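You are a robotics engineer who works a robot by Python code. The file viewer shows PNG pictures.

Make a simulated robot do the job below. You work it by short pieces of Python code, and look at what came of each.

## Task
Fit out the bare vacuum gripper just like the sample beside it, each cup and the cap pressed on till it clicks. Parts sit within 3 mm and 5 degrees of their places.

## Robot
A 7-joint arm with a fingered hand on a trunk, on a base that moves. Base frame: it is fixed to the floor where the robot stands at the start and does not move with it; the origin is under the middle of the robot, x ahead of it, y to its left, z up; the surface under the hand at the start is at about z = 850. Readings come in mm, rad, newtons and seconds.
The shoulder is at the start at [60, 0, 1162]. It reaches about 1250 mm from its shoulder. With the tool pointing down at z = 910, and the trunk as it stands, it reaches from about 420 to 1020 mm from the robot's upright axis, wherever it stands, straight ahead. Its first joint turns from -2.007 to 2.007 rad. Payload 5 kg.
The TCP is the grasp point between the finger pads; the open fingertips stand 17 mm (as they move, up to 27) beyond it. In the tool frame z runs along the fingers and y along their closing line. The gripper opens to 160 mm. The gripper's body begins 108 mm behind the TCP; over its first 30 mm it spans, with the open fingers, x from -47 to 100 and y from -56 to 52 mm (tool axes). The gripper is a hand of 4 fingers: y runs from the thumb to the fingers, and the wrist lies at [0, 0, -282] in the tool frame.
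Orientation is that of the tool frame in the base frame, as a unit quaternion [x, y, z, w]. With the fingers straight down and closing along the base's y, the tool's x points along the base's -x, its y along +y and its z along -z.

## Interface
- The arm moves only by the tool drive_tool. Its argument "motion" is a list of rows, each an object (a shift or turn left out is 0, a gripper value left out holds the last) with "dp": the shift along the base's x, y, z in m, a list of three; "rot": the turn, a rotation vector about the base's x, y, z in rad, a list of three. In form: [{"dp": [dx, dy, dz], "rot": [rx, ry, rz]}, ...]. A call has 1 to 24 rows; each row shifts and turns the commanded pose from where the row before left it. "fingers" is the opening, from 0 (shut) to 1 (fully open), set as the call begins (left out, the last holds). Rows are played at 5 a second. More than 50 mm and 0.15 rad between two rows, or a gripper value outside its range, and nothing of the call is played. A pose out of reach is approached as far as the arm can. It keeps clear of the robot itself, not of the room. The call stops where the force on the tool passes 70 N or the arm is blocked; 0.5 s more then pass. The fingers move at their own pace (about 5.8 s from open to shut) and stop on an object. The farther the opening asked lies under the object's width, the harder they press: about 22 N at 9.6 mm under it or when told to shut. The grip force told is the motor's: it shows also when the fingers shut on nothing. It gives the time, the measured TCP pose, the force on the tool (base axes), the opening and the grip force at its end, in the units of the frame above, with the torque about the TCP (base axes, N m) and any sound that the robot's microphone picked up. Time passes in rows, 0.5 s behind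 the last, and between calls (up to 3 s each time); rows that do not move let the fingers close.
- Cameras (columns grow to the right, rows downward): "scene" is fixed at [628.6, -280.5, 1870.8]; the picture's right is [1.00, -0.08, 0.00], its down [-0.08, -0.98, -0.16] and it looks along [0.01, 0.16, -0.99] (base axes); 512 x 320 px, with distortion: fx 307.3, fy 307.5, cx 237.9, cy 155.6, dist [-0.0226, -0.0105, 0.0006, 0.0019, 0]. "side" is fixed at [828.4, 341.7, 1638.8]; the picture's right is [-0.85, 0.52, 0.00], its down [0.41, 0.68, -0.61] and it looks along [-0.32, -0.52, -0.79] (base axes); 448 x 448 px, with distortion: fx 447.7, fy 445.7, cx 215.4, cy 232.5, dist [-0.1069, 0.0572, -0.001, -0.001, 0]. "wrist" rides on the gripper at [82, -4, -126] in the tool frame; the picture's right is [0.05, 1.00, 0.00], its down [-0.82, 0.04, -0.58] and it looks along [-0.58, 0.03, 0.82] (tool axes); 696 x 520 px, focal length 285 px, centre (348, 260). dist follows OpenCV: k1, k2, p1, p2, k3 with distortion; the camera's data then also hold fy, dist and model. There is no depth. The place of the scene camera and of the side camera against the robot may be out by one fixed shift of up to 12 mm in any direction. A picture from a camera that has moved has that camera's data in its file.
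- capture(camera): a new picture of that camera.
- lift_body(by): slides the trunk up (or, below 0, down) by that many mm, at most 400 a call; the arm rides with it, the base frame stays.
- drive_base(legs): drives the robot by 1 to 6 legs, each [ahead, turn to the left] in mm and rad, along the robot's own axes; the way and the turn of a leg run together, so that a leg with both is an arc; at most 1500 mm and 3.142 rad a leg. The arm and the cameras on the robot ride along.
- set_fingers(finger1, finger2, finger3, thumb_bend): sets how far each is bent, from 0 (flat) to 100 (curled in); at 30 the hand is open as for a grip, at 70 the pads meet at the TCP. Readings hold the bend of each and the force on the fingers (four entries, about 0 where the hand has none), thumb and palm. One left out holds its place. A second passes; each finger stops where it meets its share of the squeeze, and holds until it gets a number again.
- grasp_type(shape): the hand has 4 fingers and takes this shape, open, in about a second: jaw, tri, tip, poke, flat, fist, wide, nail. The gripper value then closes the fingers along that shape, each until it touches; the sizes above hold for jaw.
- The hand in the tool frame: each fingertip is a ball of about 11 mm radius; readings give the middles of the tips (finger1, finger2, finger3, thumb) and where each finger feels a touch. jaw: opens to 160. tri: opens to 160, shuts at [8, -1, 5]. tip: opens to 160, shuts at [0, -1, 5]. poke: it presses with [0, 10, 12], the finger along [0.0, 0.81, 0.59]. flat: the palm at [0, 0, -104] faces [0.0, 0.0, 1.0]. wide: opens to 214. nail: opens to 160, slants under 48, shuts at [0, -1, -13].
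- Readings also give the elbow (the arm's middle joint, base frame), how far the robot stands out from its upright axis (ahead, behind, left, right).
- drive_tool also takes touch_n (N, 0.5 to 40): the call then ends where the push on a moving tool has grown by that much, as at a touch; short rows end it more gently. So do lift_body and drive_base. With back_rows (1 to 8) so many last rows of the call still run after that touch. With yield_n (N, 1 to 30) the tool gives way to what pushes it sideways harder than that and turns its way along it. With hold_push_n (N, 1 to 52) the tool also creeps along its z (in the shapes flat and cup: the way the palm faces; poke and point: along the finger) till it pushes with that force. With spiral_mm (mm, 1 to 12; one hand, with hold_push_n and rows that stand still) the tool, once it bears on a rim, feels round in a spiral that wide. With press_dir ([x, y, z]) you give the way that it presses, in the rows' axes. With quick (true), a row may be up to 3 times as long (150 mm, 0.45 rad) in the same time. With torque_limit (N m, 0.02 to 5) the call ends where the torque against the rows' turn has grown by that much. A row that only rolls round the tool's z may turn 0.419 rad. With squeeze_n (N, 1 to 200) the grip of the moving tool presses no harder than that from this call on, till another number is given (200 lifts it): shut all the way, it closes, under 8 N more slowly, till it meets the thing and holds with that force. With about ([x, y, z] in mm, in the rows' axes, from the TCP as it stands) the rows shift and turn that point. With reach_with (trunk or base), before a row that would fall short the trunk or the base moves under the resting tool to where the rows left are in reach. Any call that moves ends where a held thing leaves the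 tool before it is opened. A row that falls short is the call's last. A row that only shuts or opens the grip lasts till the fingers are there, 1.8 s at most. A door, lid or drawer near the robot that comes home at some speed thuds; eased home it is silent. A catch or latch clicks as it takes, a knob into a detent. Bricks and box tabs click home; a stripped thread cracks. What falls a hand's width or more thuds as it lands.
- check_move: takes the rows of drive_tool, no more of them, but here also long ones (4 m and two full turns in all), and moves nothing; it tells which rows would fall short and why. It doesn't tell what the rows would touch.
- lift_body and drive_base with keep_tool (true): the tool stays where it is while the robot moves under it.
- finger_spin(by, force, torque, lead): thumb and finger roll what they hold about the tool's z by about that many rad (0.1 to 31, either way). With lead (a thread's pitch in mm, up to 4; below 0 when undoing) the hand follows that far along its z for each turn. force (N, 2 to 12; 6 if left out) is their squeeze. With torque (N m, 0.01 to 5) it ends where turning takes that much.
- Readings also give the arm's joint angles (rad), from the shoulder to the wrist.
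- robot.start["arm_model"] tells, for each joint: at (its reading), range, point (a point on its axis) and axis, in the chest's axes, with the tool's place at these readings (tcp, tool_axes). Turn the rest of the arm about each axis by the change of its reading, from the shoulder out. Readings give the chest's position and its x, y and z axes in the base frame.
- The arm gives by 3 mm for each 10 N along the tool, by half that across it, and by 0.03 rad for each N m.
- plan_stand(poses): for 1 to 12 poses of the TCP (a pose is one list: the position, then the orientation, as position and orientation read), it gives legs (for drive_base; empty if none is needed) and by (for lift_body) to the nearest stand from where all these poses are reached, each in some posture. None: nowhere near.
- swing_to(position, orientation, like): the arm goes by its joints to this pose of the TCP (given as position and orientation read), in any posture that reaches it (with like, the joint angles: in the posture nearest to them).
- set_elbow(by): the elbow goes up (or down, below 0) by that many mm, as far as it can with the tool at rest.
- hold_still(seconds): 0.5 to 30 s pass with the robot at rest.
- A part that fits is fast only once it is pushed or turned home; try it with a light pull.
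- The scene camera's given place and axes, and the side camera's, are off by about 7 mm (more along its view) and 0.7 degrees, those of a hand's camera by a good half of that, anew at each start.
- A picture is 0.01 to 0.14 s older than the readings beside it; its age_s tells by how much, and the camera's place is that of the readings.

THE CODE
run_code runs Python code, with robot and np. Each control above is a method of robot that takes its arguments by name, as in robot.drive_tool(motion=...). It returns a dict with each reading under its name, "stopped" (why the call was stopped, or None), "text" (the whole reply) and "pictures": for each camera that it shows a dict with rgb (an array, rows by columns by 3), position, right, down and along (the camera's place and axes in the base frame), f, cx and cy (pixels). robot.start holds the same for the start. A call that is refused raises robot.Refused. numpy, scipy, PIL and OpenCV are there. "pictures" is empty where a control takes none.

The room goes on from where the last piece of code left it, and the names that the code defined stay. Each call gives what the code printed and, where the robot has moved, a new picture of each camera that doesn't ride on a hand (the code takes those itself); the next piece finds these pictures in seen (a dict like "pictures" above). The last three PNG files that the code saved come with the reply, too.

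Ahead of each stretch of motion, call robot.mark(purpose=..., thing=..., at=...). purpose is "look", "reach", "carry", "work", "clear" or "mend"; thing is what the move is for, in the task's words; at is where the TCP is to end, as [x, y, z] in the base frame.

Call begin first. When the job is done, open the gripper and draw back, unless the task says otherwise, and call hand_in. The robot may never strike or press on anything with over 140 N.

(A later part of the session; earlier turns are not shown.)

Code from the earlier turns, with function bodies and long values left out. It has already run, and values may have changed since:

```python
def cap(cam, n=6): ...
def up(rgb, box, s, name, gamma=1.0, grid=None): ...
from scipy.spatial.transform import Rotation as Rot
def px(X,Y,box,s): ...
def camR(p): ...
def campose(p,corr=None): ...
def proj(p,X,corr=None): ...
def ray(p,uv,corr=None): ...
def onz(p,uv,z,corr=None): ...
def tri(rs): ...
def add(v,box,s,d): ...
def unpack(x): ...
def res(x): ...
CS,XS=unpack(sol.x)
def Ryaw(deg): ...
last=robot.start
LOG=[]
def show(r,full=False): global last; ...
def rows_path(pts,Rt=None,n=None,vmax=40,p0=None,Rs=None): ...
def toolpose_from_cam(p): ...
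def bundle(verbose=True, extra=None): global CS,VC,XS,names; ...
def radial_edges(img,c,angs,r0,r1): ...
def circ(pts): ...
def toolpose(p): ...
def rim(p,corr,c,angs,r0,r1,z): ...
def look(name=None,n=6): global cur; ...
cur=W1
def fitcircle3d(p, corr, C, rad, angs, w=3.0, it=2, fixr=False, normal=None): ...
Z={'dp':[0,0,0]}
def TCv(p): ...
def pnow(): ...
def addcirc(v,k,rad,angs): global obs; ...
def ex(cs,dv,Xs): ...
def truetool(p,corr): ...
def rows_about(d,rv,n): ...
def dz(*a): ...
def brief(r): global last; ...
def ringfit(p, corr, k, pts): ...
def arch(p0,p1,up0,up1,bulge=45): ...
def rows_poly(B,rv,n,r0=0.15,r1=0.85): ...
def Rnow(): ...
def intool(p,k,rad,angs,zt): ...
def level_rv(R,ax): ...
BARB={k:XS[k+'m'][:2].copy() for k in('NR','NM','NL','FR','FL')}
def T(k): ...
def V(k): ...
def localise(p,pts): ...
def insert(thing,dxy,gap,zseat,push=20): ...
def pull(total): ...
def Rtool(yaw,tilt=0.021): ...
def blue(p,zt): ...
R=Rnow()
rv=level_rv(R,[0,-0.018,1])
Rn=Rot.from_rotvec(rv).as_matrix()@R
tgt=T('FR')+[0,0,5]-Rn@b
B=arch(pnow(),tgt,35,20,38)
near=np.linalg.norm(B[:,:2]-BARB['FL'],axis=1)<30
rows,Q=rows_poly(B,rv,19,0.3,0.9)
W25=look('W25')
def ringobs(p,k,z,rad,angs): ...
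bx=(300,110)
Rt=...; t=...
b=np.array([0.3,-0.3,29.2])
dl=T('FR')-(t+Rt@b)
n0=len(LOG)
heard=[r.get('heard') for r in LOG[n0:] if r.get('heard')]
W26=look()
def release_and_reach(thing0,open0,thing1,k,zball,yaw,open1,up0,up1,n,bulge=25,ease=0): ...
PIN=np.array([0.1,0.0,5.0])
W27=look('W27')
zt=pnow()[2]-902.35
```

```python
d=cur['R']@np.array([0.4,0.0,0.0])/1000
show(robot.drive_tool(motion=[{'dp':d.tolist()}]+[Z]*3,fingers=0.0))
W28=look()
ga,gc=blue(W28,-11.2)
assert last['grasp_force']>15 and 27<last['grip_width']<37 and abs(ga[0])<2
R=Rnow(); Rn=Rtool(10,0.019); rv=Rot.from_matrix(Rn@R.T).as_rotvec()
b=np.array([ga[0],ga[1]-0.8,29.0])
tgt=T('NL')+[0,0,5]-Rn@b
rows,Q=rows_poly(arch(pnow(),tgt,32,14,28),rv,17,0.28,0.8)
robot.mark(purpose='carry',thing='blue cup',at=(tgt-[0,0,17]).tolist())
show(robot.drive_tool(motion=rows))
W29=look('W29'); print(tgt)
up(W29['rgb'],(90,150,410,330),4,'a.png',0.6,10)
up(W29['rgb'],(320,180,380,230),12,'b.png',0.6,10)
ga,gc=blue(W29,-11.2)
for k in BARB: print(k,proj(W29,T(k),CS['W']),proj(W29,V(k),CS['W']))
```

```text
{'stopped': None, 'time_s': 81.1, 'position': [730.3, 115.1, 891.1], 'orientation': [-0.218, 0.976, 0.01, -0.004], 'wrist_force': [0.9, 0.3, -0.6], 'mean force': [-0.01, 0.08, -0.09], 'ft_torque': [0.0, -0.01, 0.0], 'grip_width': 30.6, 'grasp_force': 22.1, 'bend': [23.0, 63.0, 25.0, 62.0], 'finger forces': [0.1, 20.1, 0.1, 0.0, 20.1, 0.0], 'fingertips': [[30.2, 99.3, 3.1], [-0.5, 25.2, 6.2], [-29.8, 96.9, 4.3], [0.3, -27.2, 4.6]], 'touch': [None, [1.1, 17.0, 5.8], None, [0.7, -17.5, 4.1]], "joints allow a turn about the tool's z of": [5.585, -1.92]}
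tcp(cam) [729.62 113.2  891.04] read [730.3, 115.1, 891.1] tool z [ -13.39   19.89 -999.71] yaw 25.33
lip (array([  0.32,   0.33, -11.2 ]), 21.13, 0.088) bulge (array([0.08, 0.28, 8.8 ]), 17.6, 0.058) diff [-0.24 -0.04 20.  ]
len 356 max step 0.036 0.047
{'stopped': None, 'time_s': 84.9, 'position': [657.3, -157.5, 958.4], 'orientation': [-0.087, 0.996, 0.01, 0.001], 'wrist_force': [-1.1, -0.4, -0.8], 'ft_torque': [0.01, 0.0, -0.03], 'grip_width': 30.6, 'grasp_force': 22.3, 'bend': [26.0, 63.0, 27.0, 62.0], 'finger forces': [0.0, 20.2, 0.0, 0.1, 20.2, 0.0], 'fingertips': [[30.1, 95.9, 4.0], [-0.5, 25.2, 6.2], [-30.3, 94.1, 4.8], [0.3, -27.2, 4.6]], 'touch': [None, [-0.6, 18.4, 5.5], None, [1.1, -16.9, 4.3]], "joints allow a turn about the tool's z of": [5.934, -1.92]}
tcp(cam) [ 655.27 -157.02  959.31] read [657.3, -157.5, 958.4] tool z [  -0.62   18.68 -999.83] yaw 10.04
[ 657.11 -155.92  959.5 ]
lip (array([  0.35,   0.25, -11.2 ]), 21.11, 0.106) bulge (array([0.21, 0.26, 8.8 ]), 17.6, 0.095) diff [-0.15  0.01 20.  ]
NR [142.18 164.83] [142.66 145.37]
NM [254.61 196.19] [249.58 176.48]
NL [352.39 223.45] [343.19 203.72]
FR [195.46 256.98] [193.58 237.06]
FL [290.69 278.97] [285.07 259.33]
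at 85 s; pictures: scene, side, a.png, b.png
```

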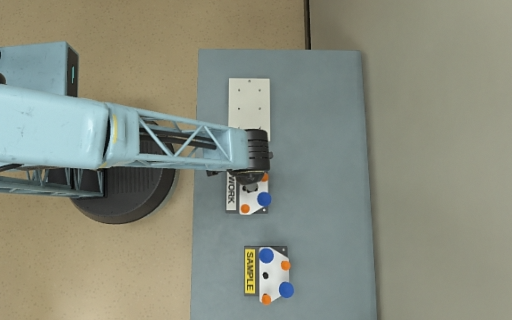

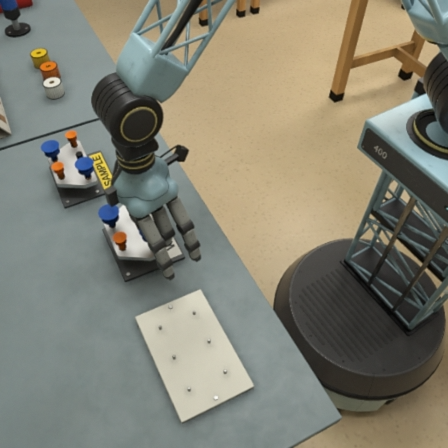

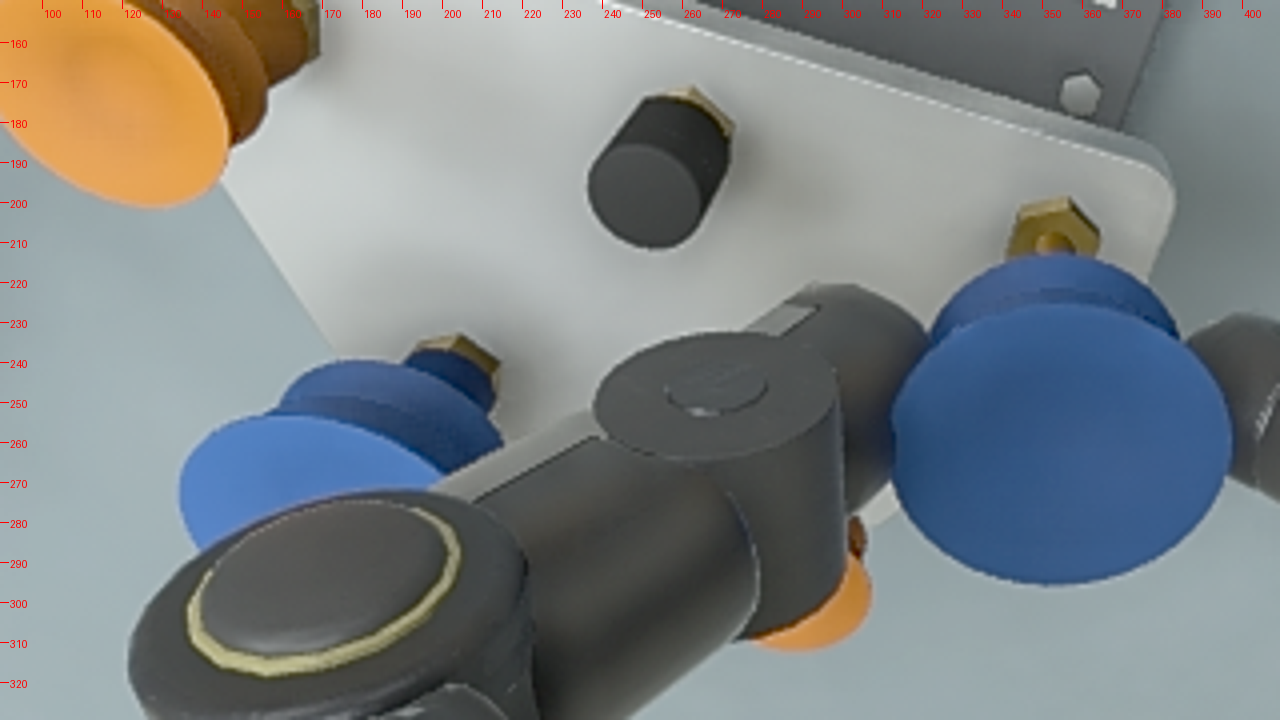

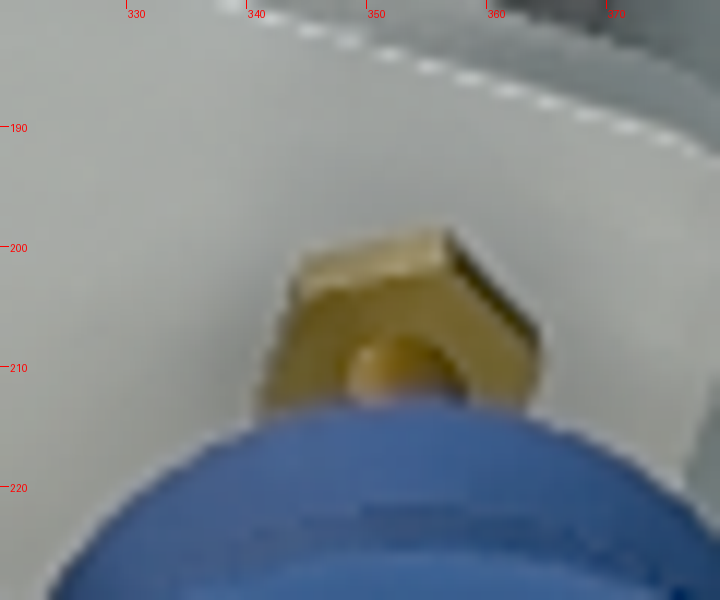

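```python
def V2(k): return np.r_[BARB[k]+[-8.46,0.95],910.4]
t,Rt=localise(W29,[(V('NL'),px(301,260,(320,180),12)),(V2('NL'),px(446,226,(320,180),12)),(V2('NM'),px(694,86,(90,150),4)),(V2('FR'),px(461,333,(90,150),4)),ringobs(W29,'NR',945.6,13.5,[(0,360)]),ringobs(W29,'NM',933.0,7.9,[(50,210)])])
b=np.array([0.45,-0.45,29.0]); dl=T('NL')-(t+Rt@b); print(t,'delta',dl)
assert np.linalg.norm(dl[:2])<2.5
n0=len(LOG)
insert('blue cup',dl[:2],-dl[2],913.3+29.0,push=17)
heard=[r.get('heard') for r in LOG[n0:] if r.get('heard')]; print(heard)
if heard==['snap']: pull((last['wrist_force'][2]+3.5)*0.44)
W30=look()
up(W30['rgb'],(200,160,430,320),5,'a.png',0.6,10)
```

```text
NR [-1.29 -0.88  0.  ] 13.68 0.079
NM [-1.51 -0.23  0.  ] 7.88 0.026
resid px [-0.66  0.06  0.36  0.41 -0.2  -0.11 -0.24  0.28  0.46 -0.26  0.09 -0.15]
[ 657.34 -157.08  958.49] delta [-0.23  1.13 -3.98]
86.6 stop None pos [655.9, -155.0, 942.8] F [-2.6, 1.9, 3.4] mean None w 30.6 g 22.3 ff [0.0, 21.0, 0.0, 0.1, 20.0, 0.1] heard snap
88.2 stop None pos [656.9, -156.3, 943.0] F [-2.3, 1.1, 16.7] mean [-1.87, 0.59, 14.16] w 31.1 g 21.8 ff [0.0, 23.7, 0.0, 0.1, 22.5, 0.0] heard None
['snap']
89.3 stop None pos [656.5, -155.4, 943.0] F [-1.2, 1.9, -4.0] mean [-0.4, 0.66, -3.75] w 30.2 g 21.8 ff [0.0, 19.9, 0.0, 0.0, 19.0, 0.1] heard None
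tcp(cam) [ 655.87 -155.95  941.89] read [656.5, -155.4, 943.0] tool z [   0.18   19.33 -999.81] yaw 10.03
at 89 s; pictures: scene, side, a.png
```

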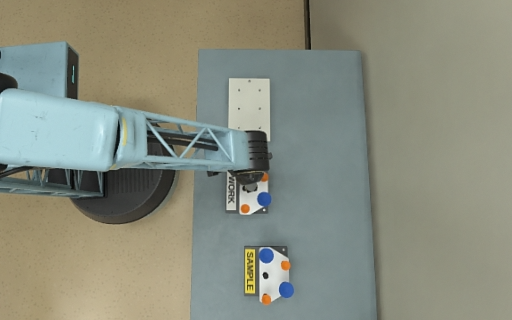

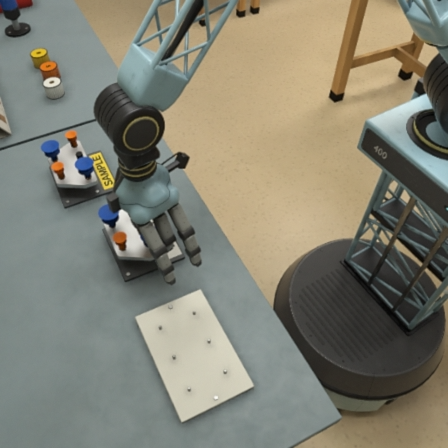

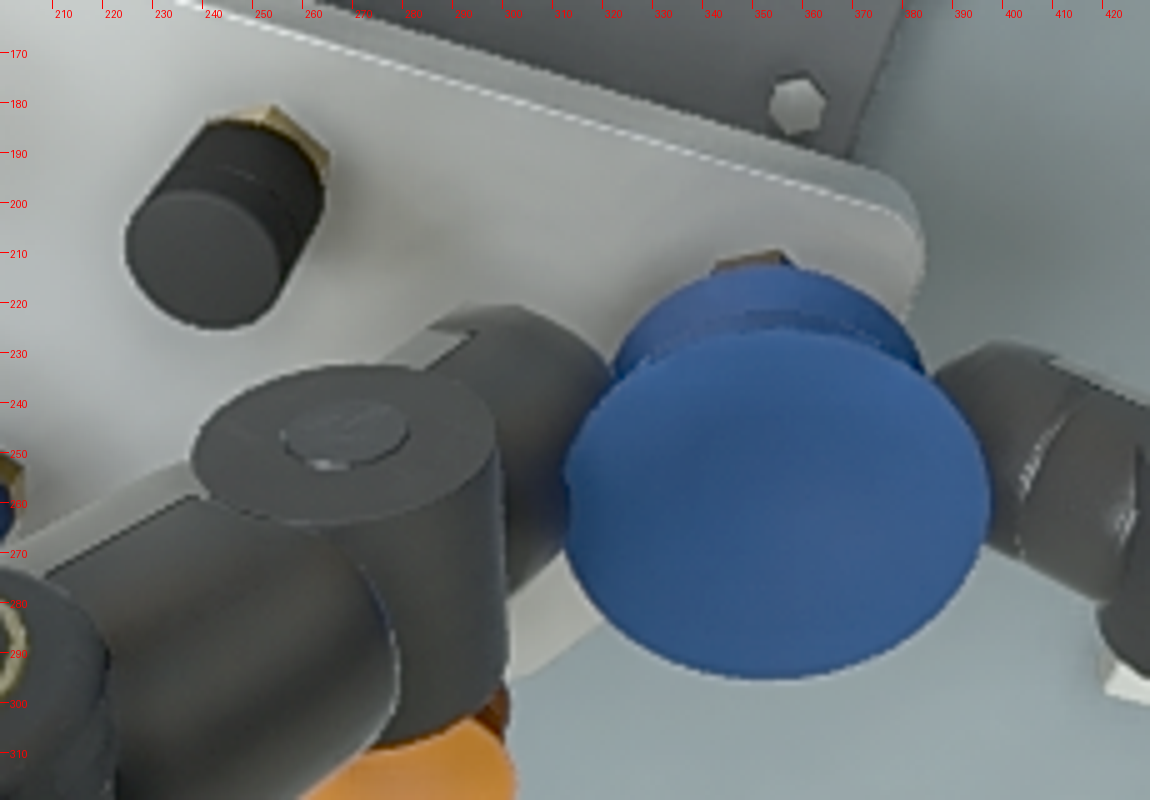

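```python
end=np.array([600,-120,1110.])
robot.mark(purpose='clear',thing='blue cup',at=end.tolist())
r=brief(robot.drive_tool(motion=dz(-1.2)+[Z]*4,fingers=53/160))
assert r['grip_width']>47 and not r.get('heard')
brief(robot.drive_tool(motion=dz(5,13,17,15)))
rows,Q=rows_path([[650,-152,1050],end],None,n=11)
brief(robot.drive_tool(motion=rows,fingers=0.75))
W31=look('W31'); S1=cap('side'); C2=cap('scene')
up(W31['rgb'],(0,100,420,400),3,'a.png',0.7,50)
up(S1['rgb'],(20,110,220,290),6,'b.png',0.9)
up(C2['rgb'],(215,155,305,315),7,'c.png',1,10)
for k,z,rad in (('NR',945.6,13.5),('FL',945.6,13.5),('NL',953.8,21.05),('FR',953.8,21.05),('NM',933.0,7.9)):
    for nm,p,c in (('scene',C2,CS['C']),('side',S1,CS['S']),('wrist',W31,CS['W'])):
        C,rr,e=fitcircle3d(p,c,np.r_[BARB[k],z],rad,[(0,360)],w=2); print(k,nm,C[:2]-BARB[k],rr,e)
```

```text
90.8 stop None pos [656.7, -155.5, 942.9] F [1.0, -0.4, -0.4] mean [-0.22, 0.01, 0.01] w 53.3 g 0.1 ff [0.1, 0.0, 0.0, 0.0, 0.0, 0.0] heard None
92.0 stop None pos [656.7, -156.1, 993.0] F [0.0, 0.2, -0.1] mean None w 53.4 g 0.0 ff [0.1, 0.1, 0.1, 0.0, 0.1, 0.0] heard None
94.7 stop None pos [602.3, -119.9, 1109.7] F [-0.7, 0.3, -0.2] mean None w 117.5 g 0.1 ff [0.0, 0.0, 0.0, 0.0, 0.1, 0.0] heard None
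tcp(cam) [ 600.4  -119.57 1110.19] read [602.3, -119.9, 1109.7] tool z [   0.35   18.58 -999.83] yaw 10.01
NR scene [ 0.52 -0.1 ] 12.99 0.253
NR side [0.06 0.36] 13.21 0.3
NR wrist [-0.37 -0.28] 13.6 0.148
FL scene [ 0.22 -0.  ] 13.06 0.294
FL side [ 0.22 -0.22] 13.61 0.424
FL wrist [-0.34  0.29] 13.51 0.115
NL scene [ 0.25 -0.15] 20.5 0.281
NL side [-0.29  0.25] 21.03 0.439
NL wrist [-0.67  0.71] 21.05 0.155
FR scene [ 0.37 -0.13] 20.63 0.305
FR side [-0.07  0.13] 20.94 0.249
FR wrist [1.96 1.06] 23.16 0.535
NM scene [-0.07 -0.4 ] 7.82 0.273
NM side [-0.25 -0.08] 7.48 0.203
NM wrist [-0.46  0.1 ] 7.75 0.098
at 95 s; pictures: scene, side, a.png, b.png, c.png
```

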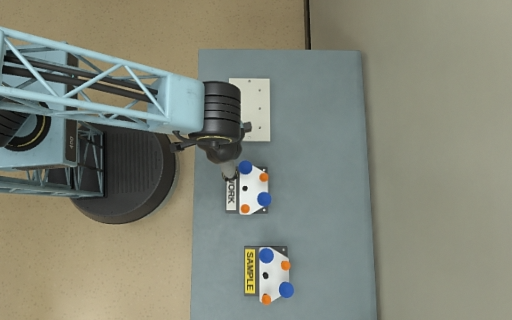

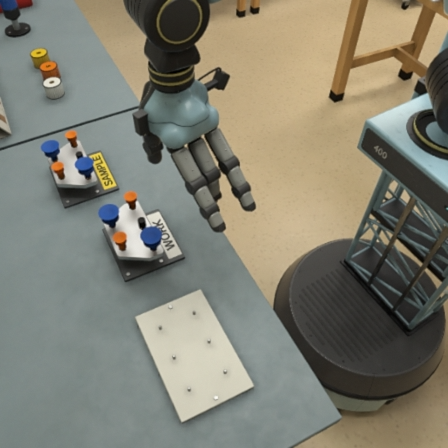

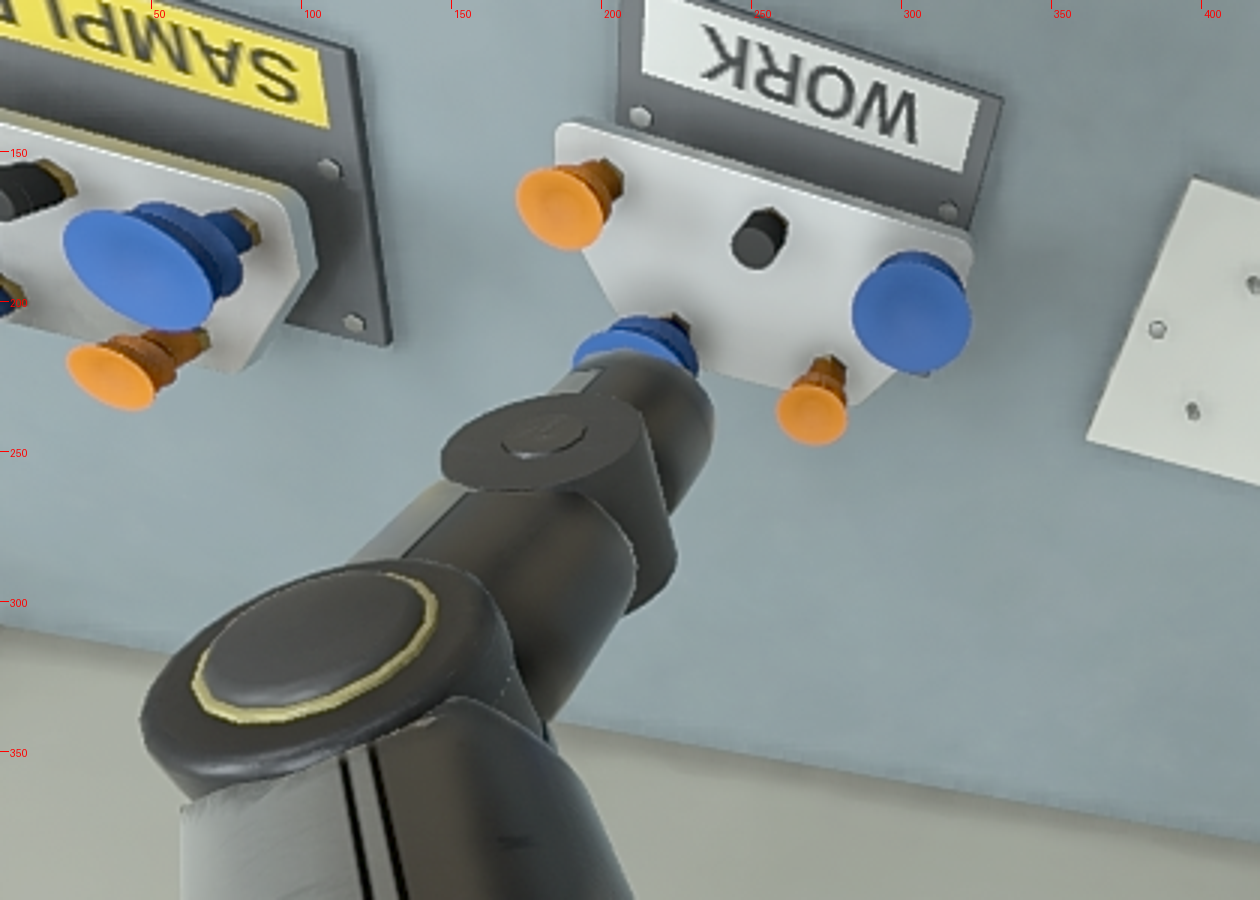

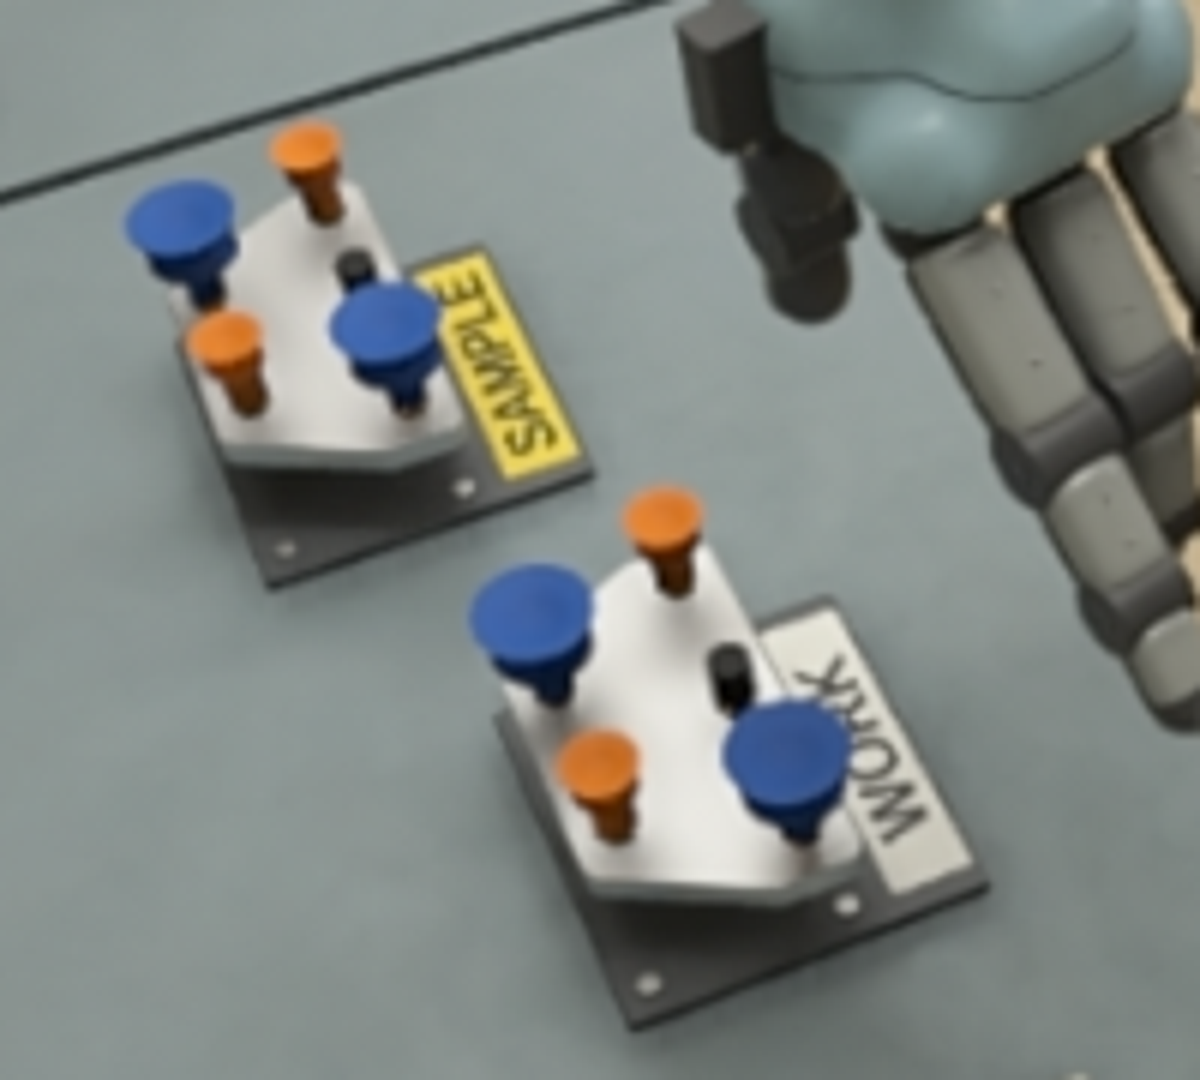

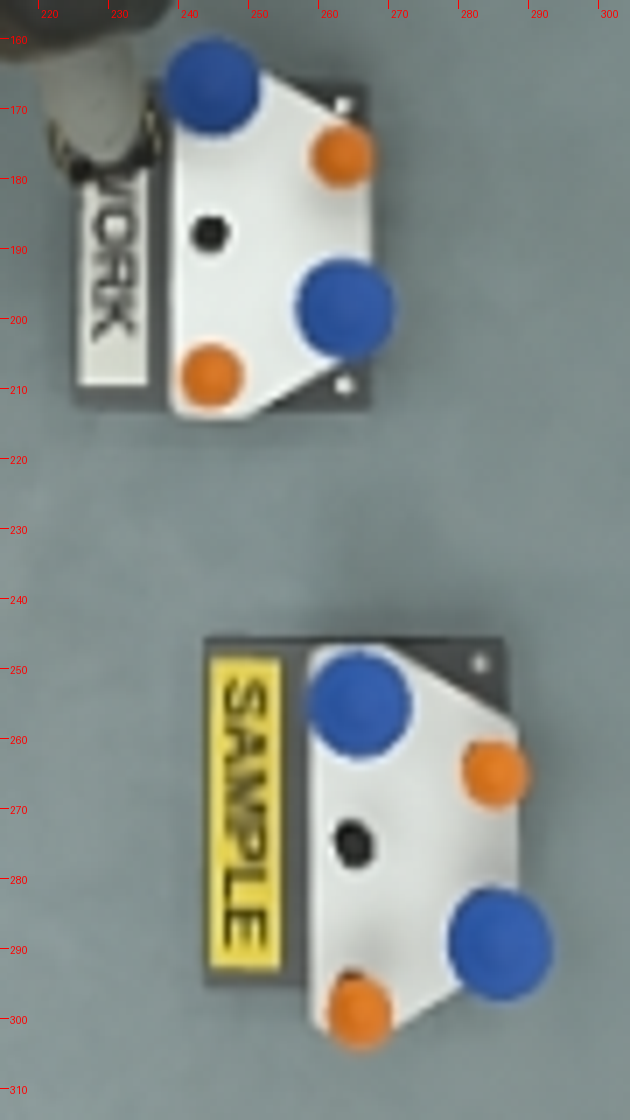

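Request:
hand_in()

```text
Handed in.
```

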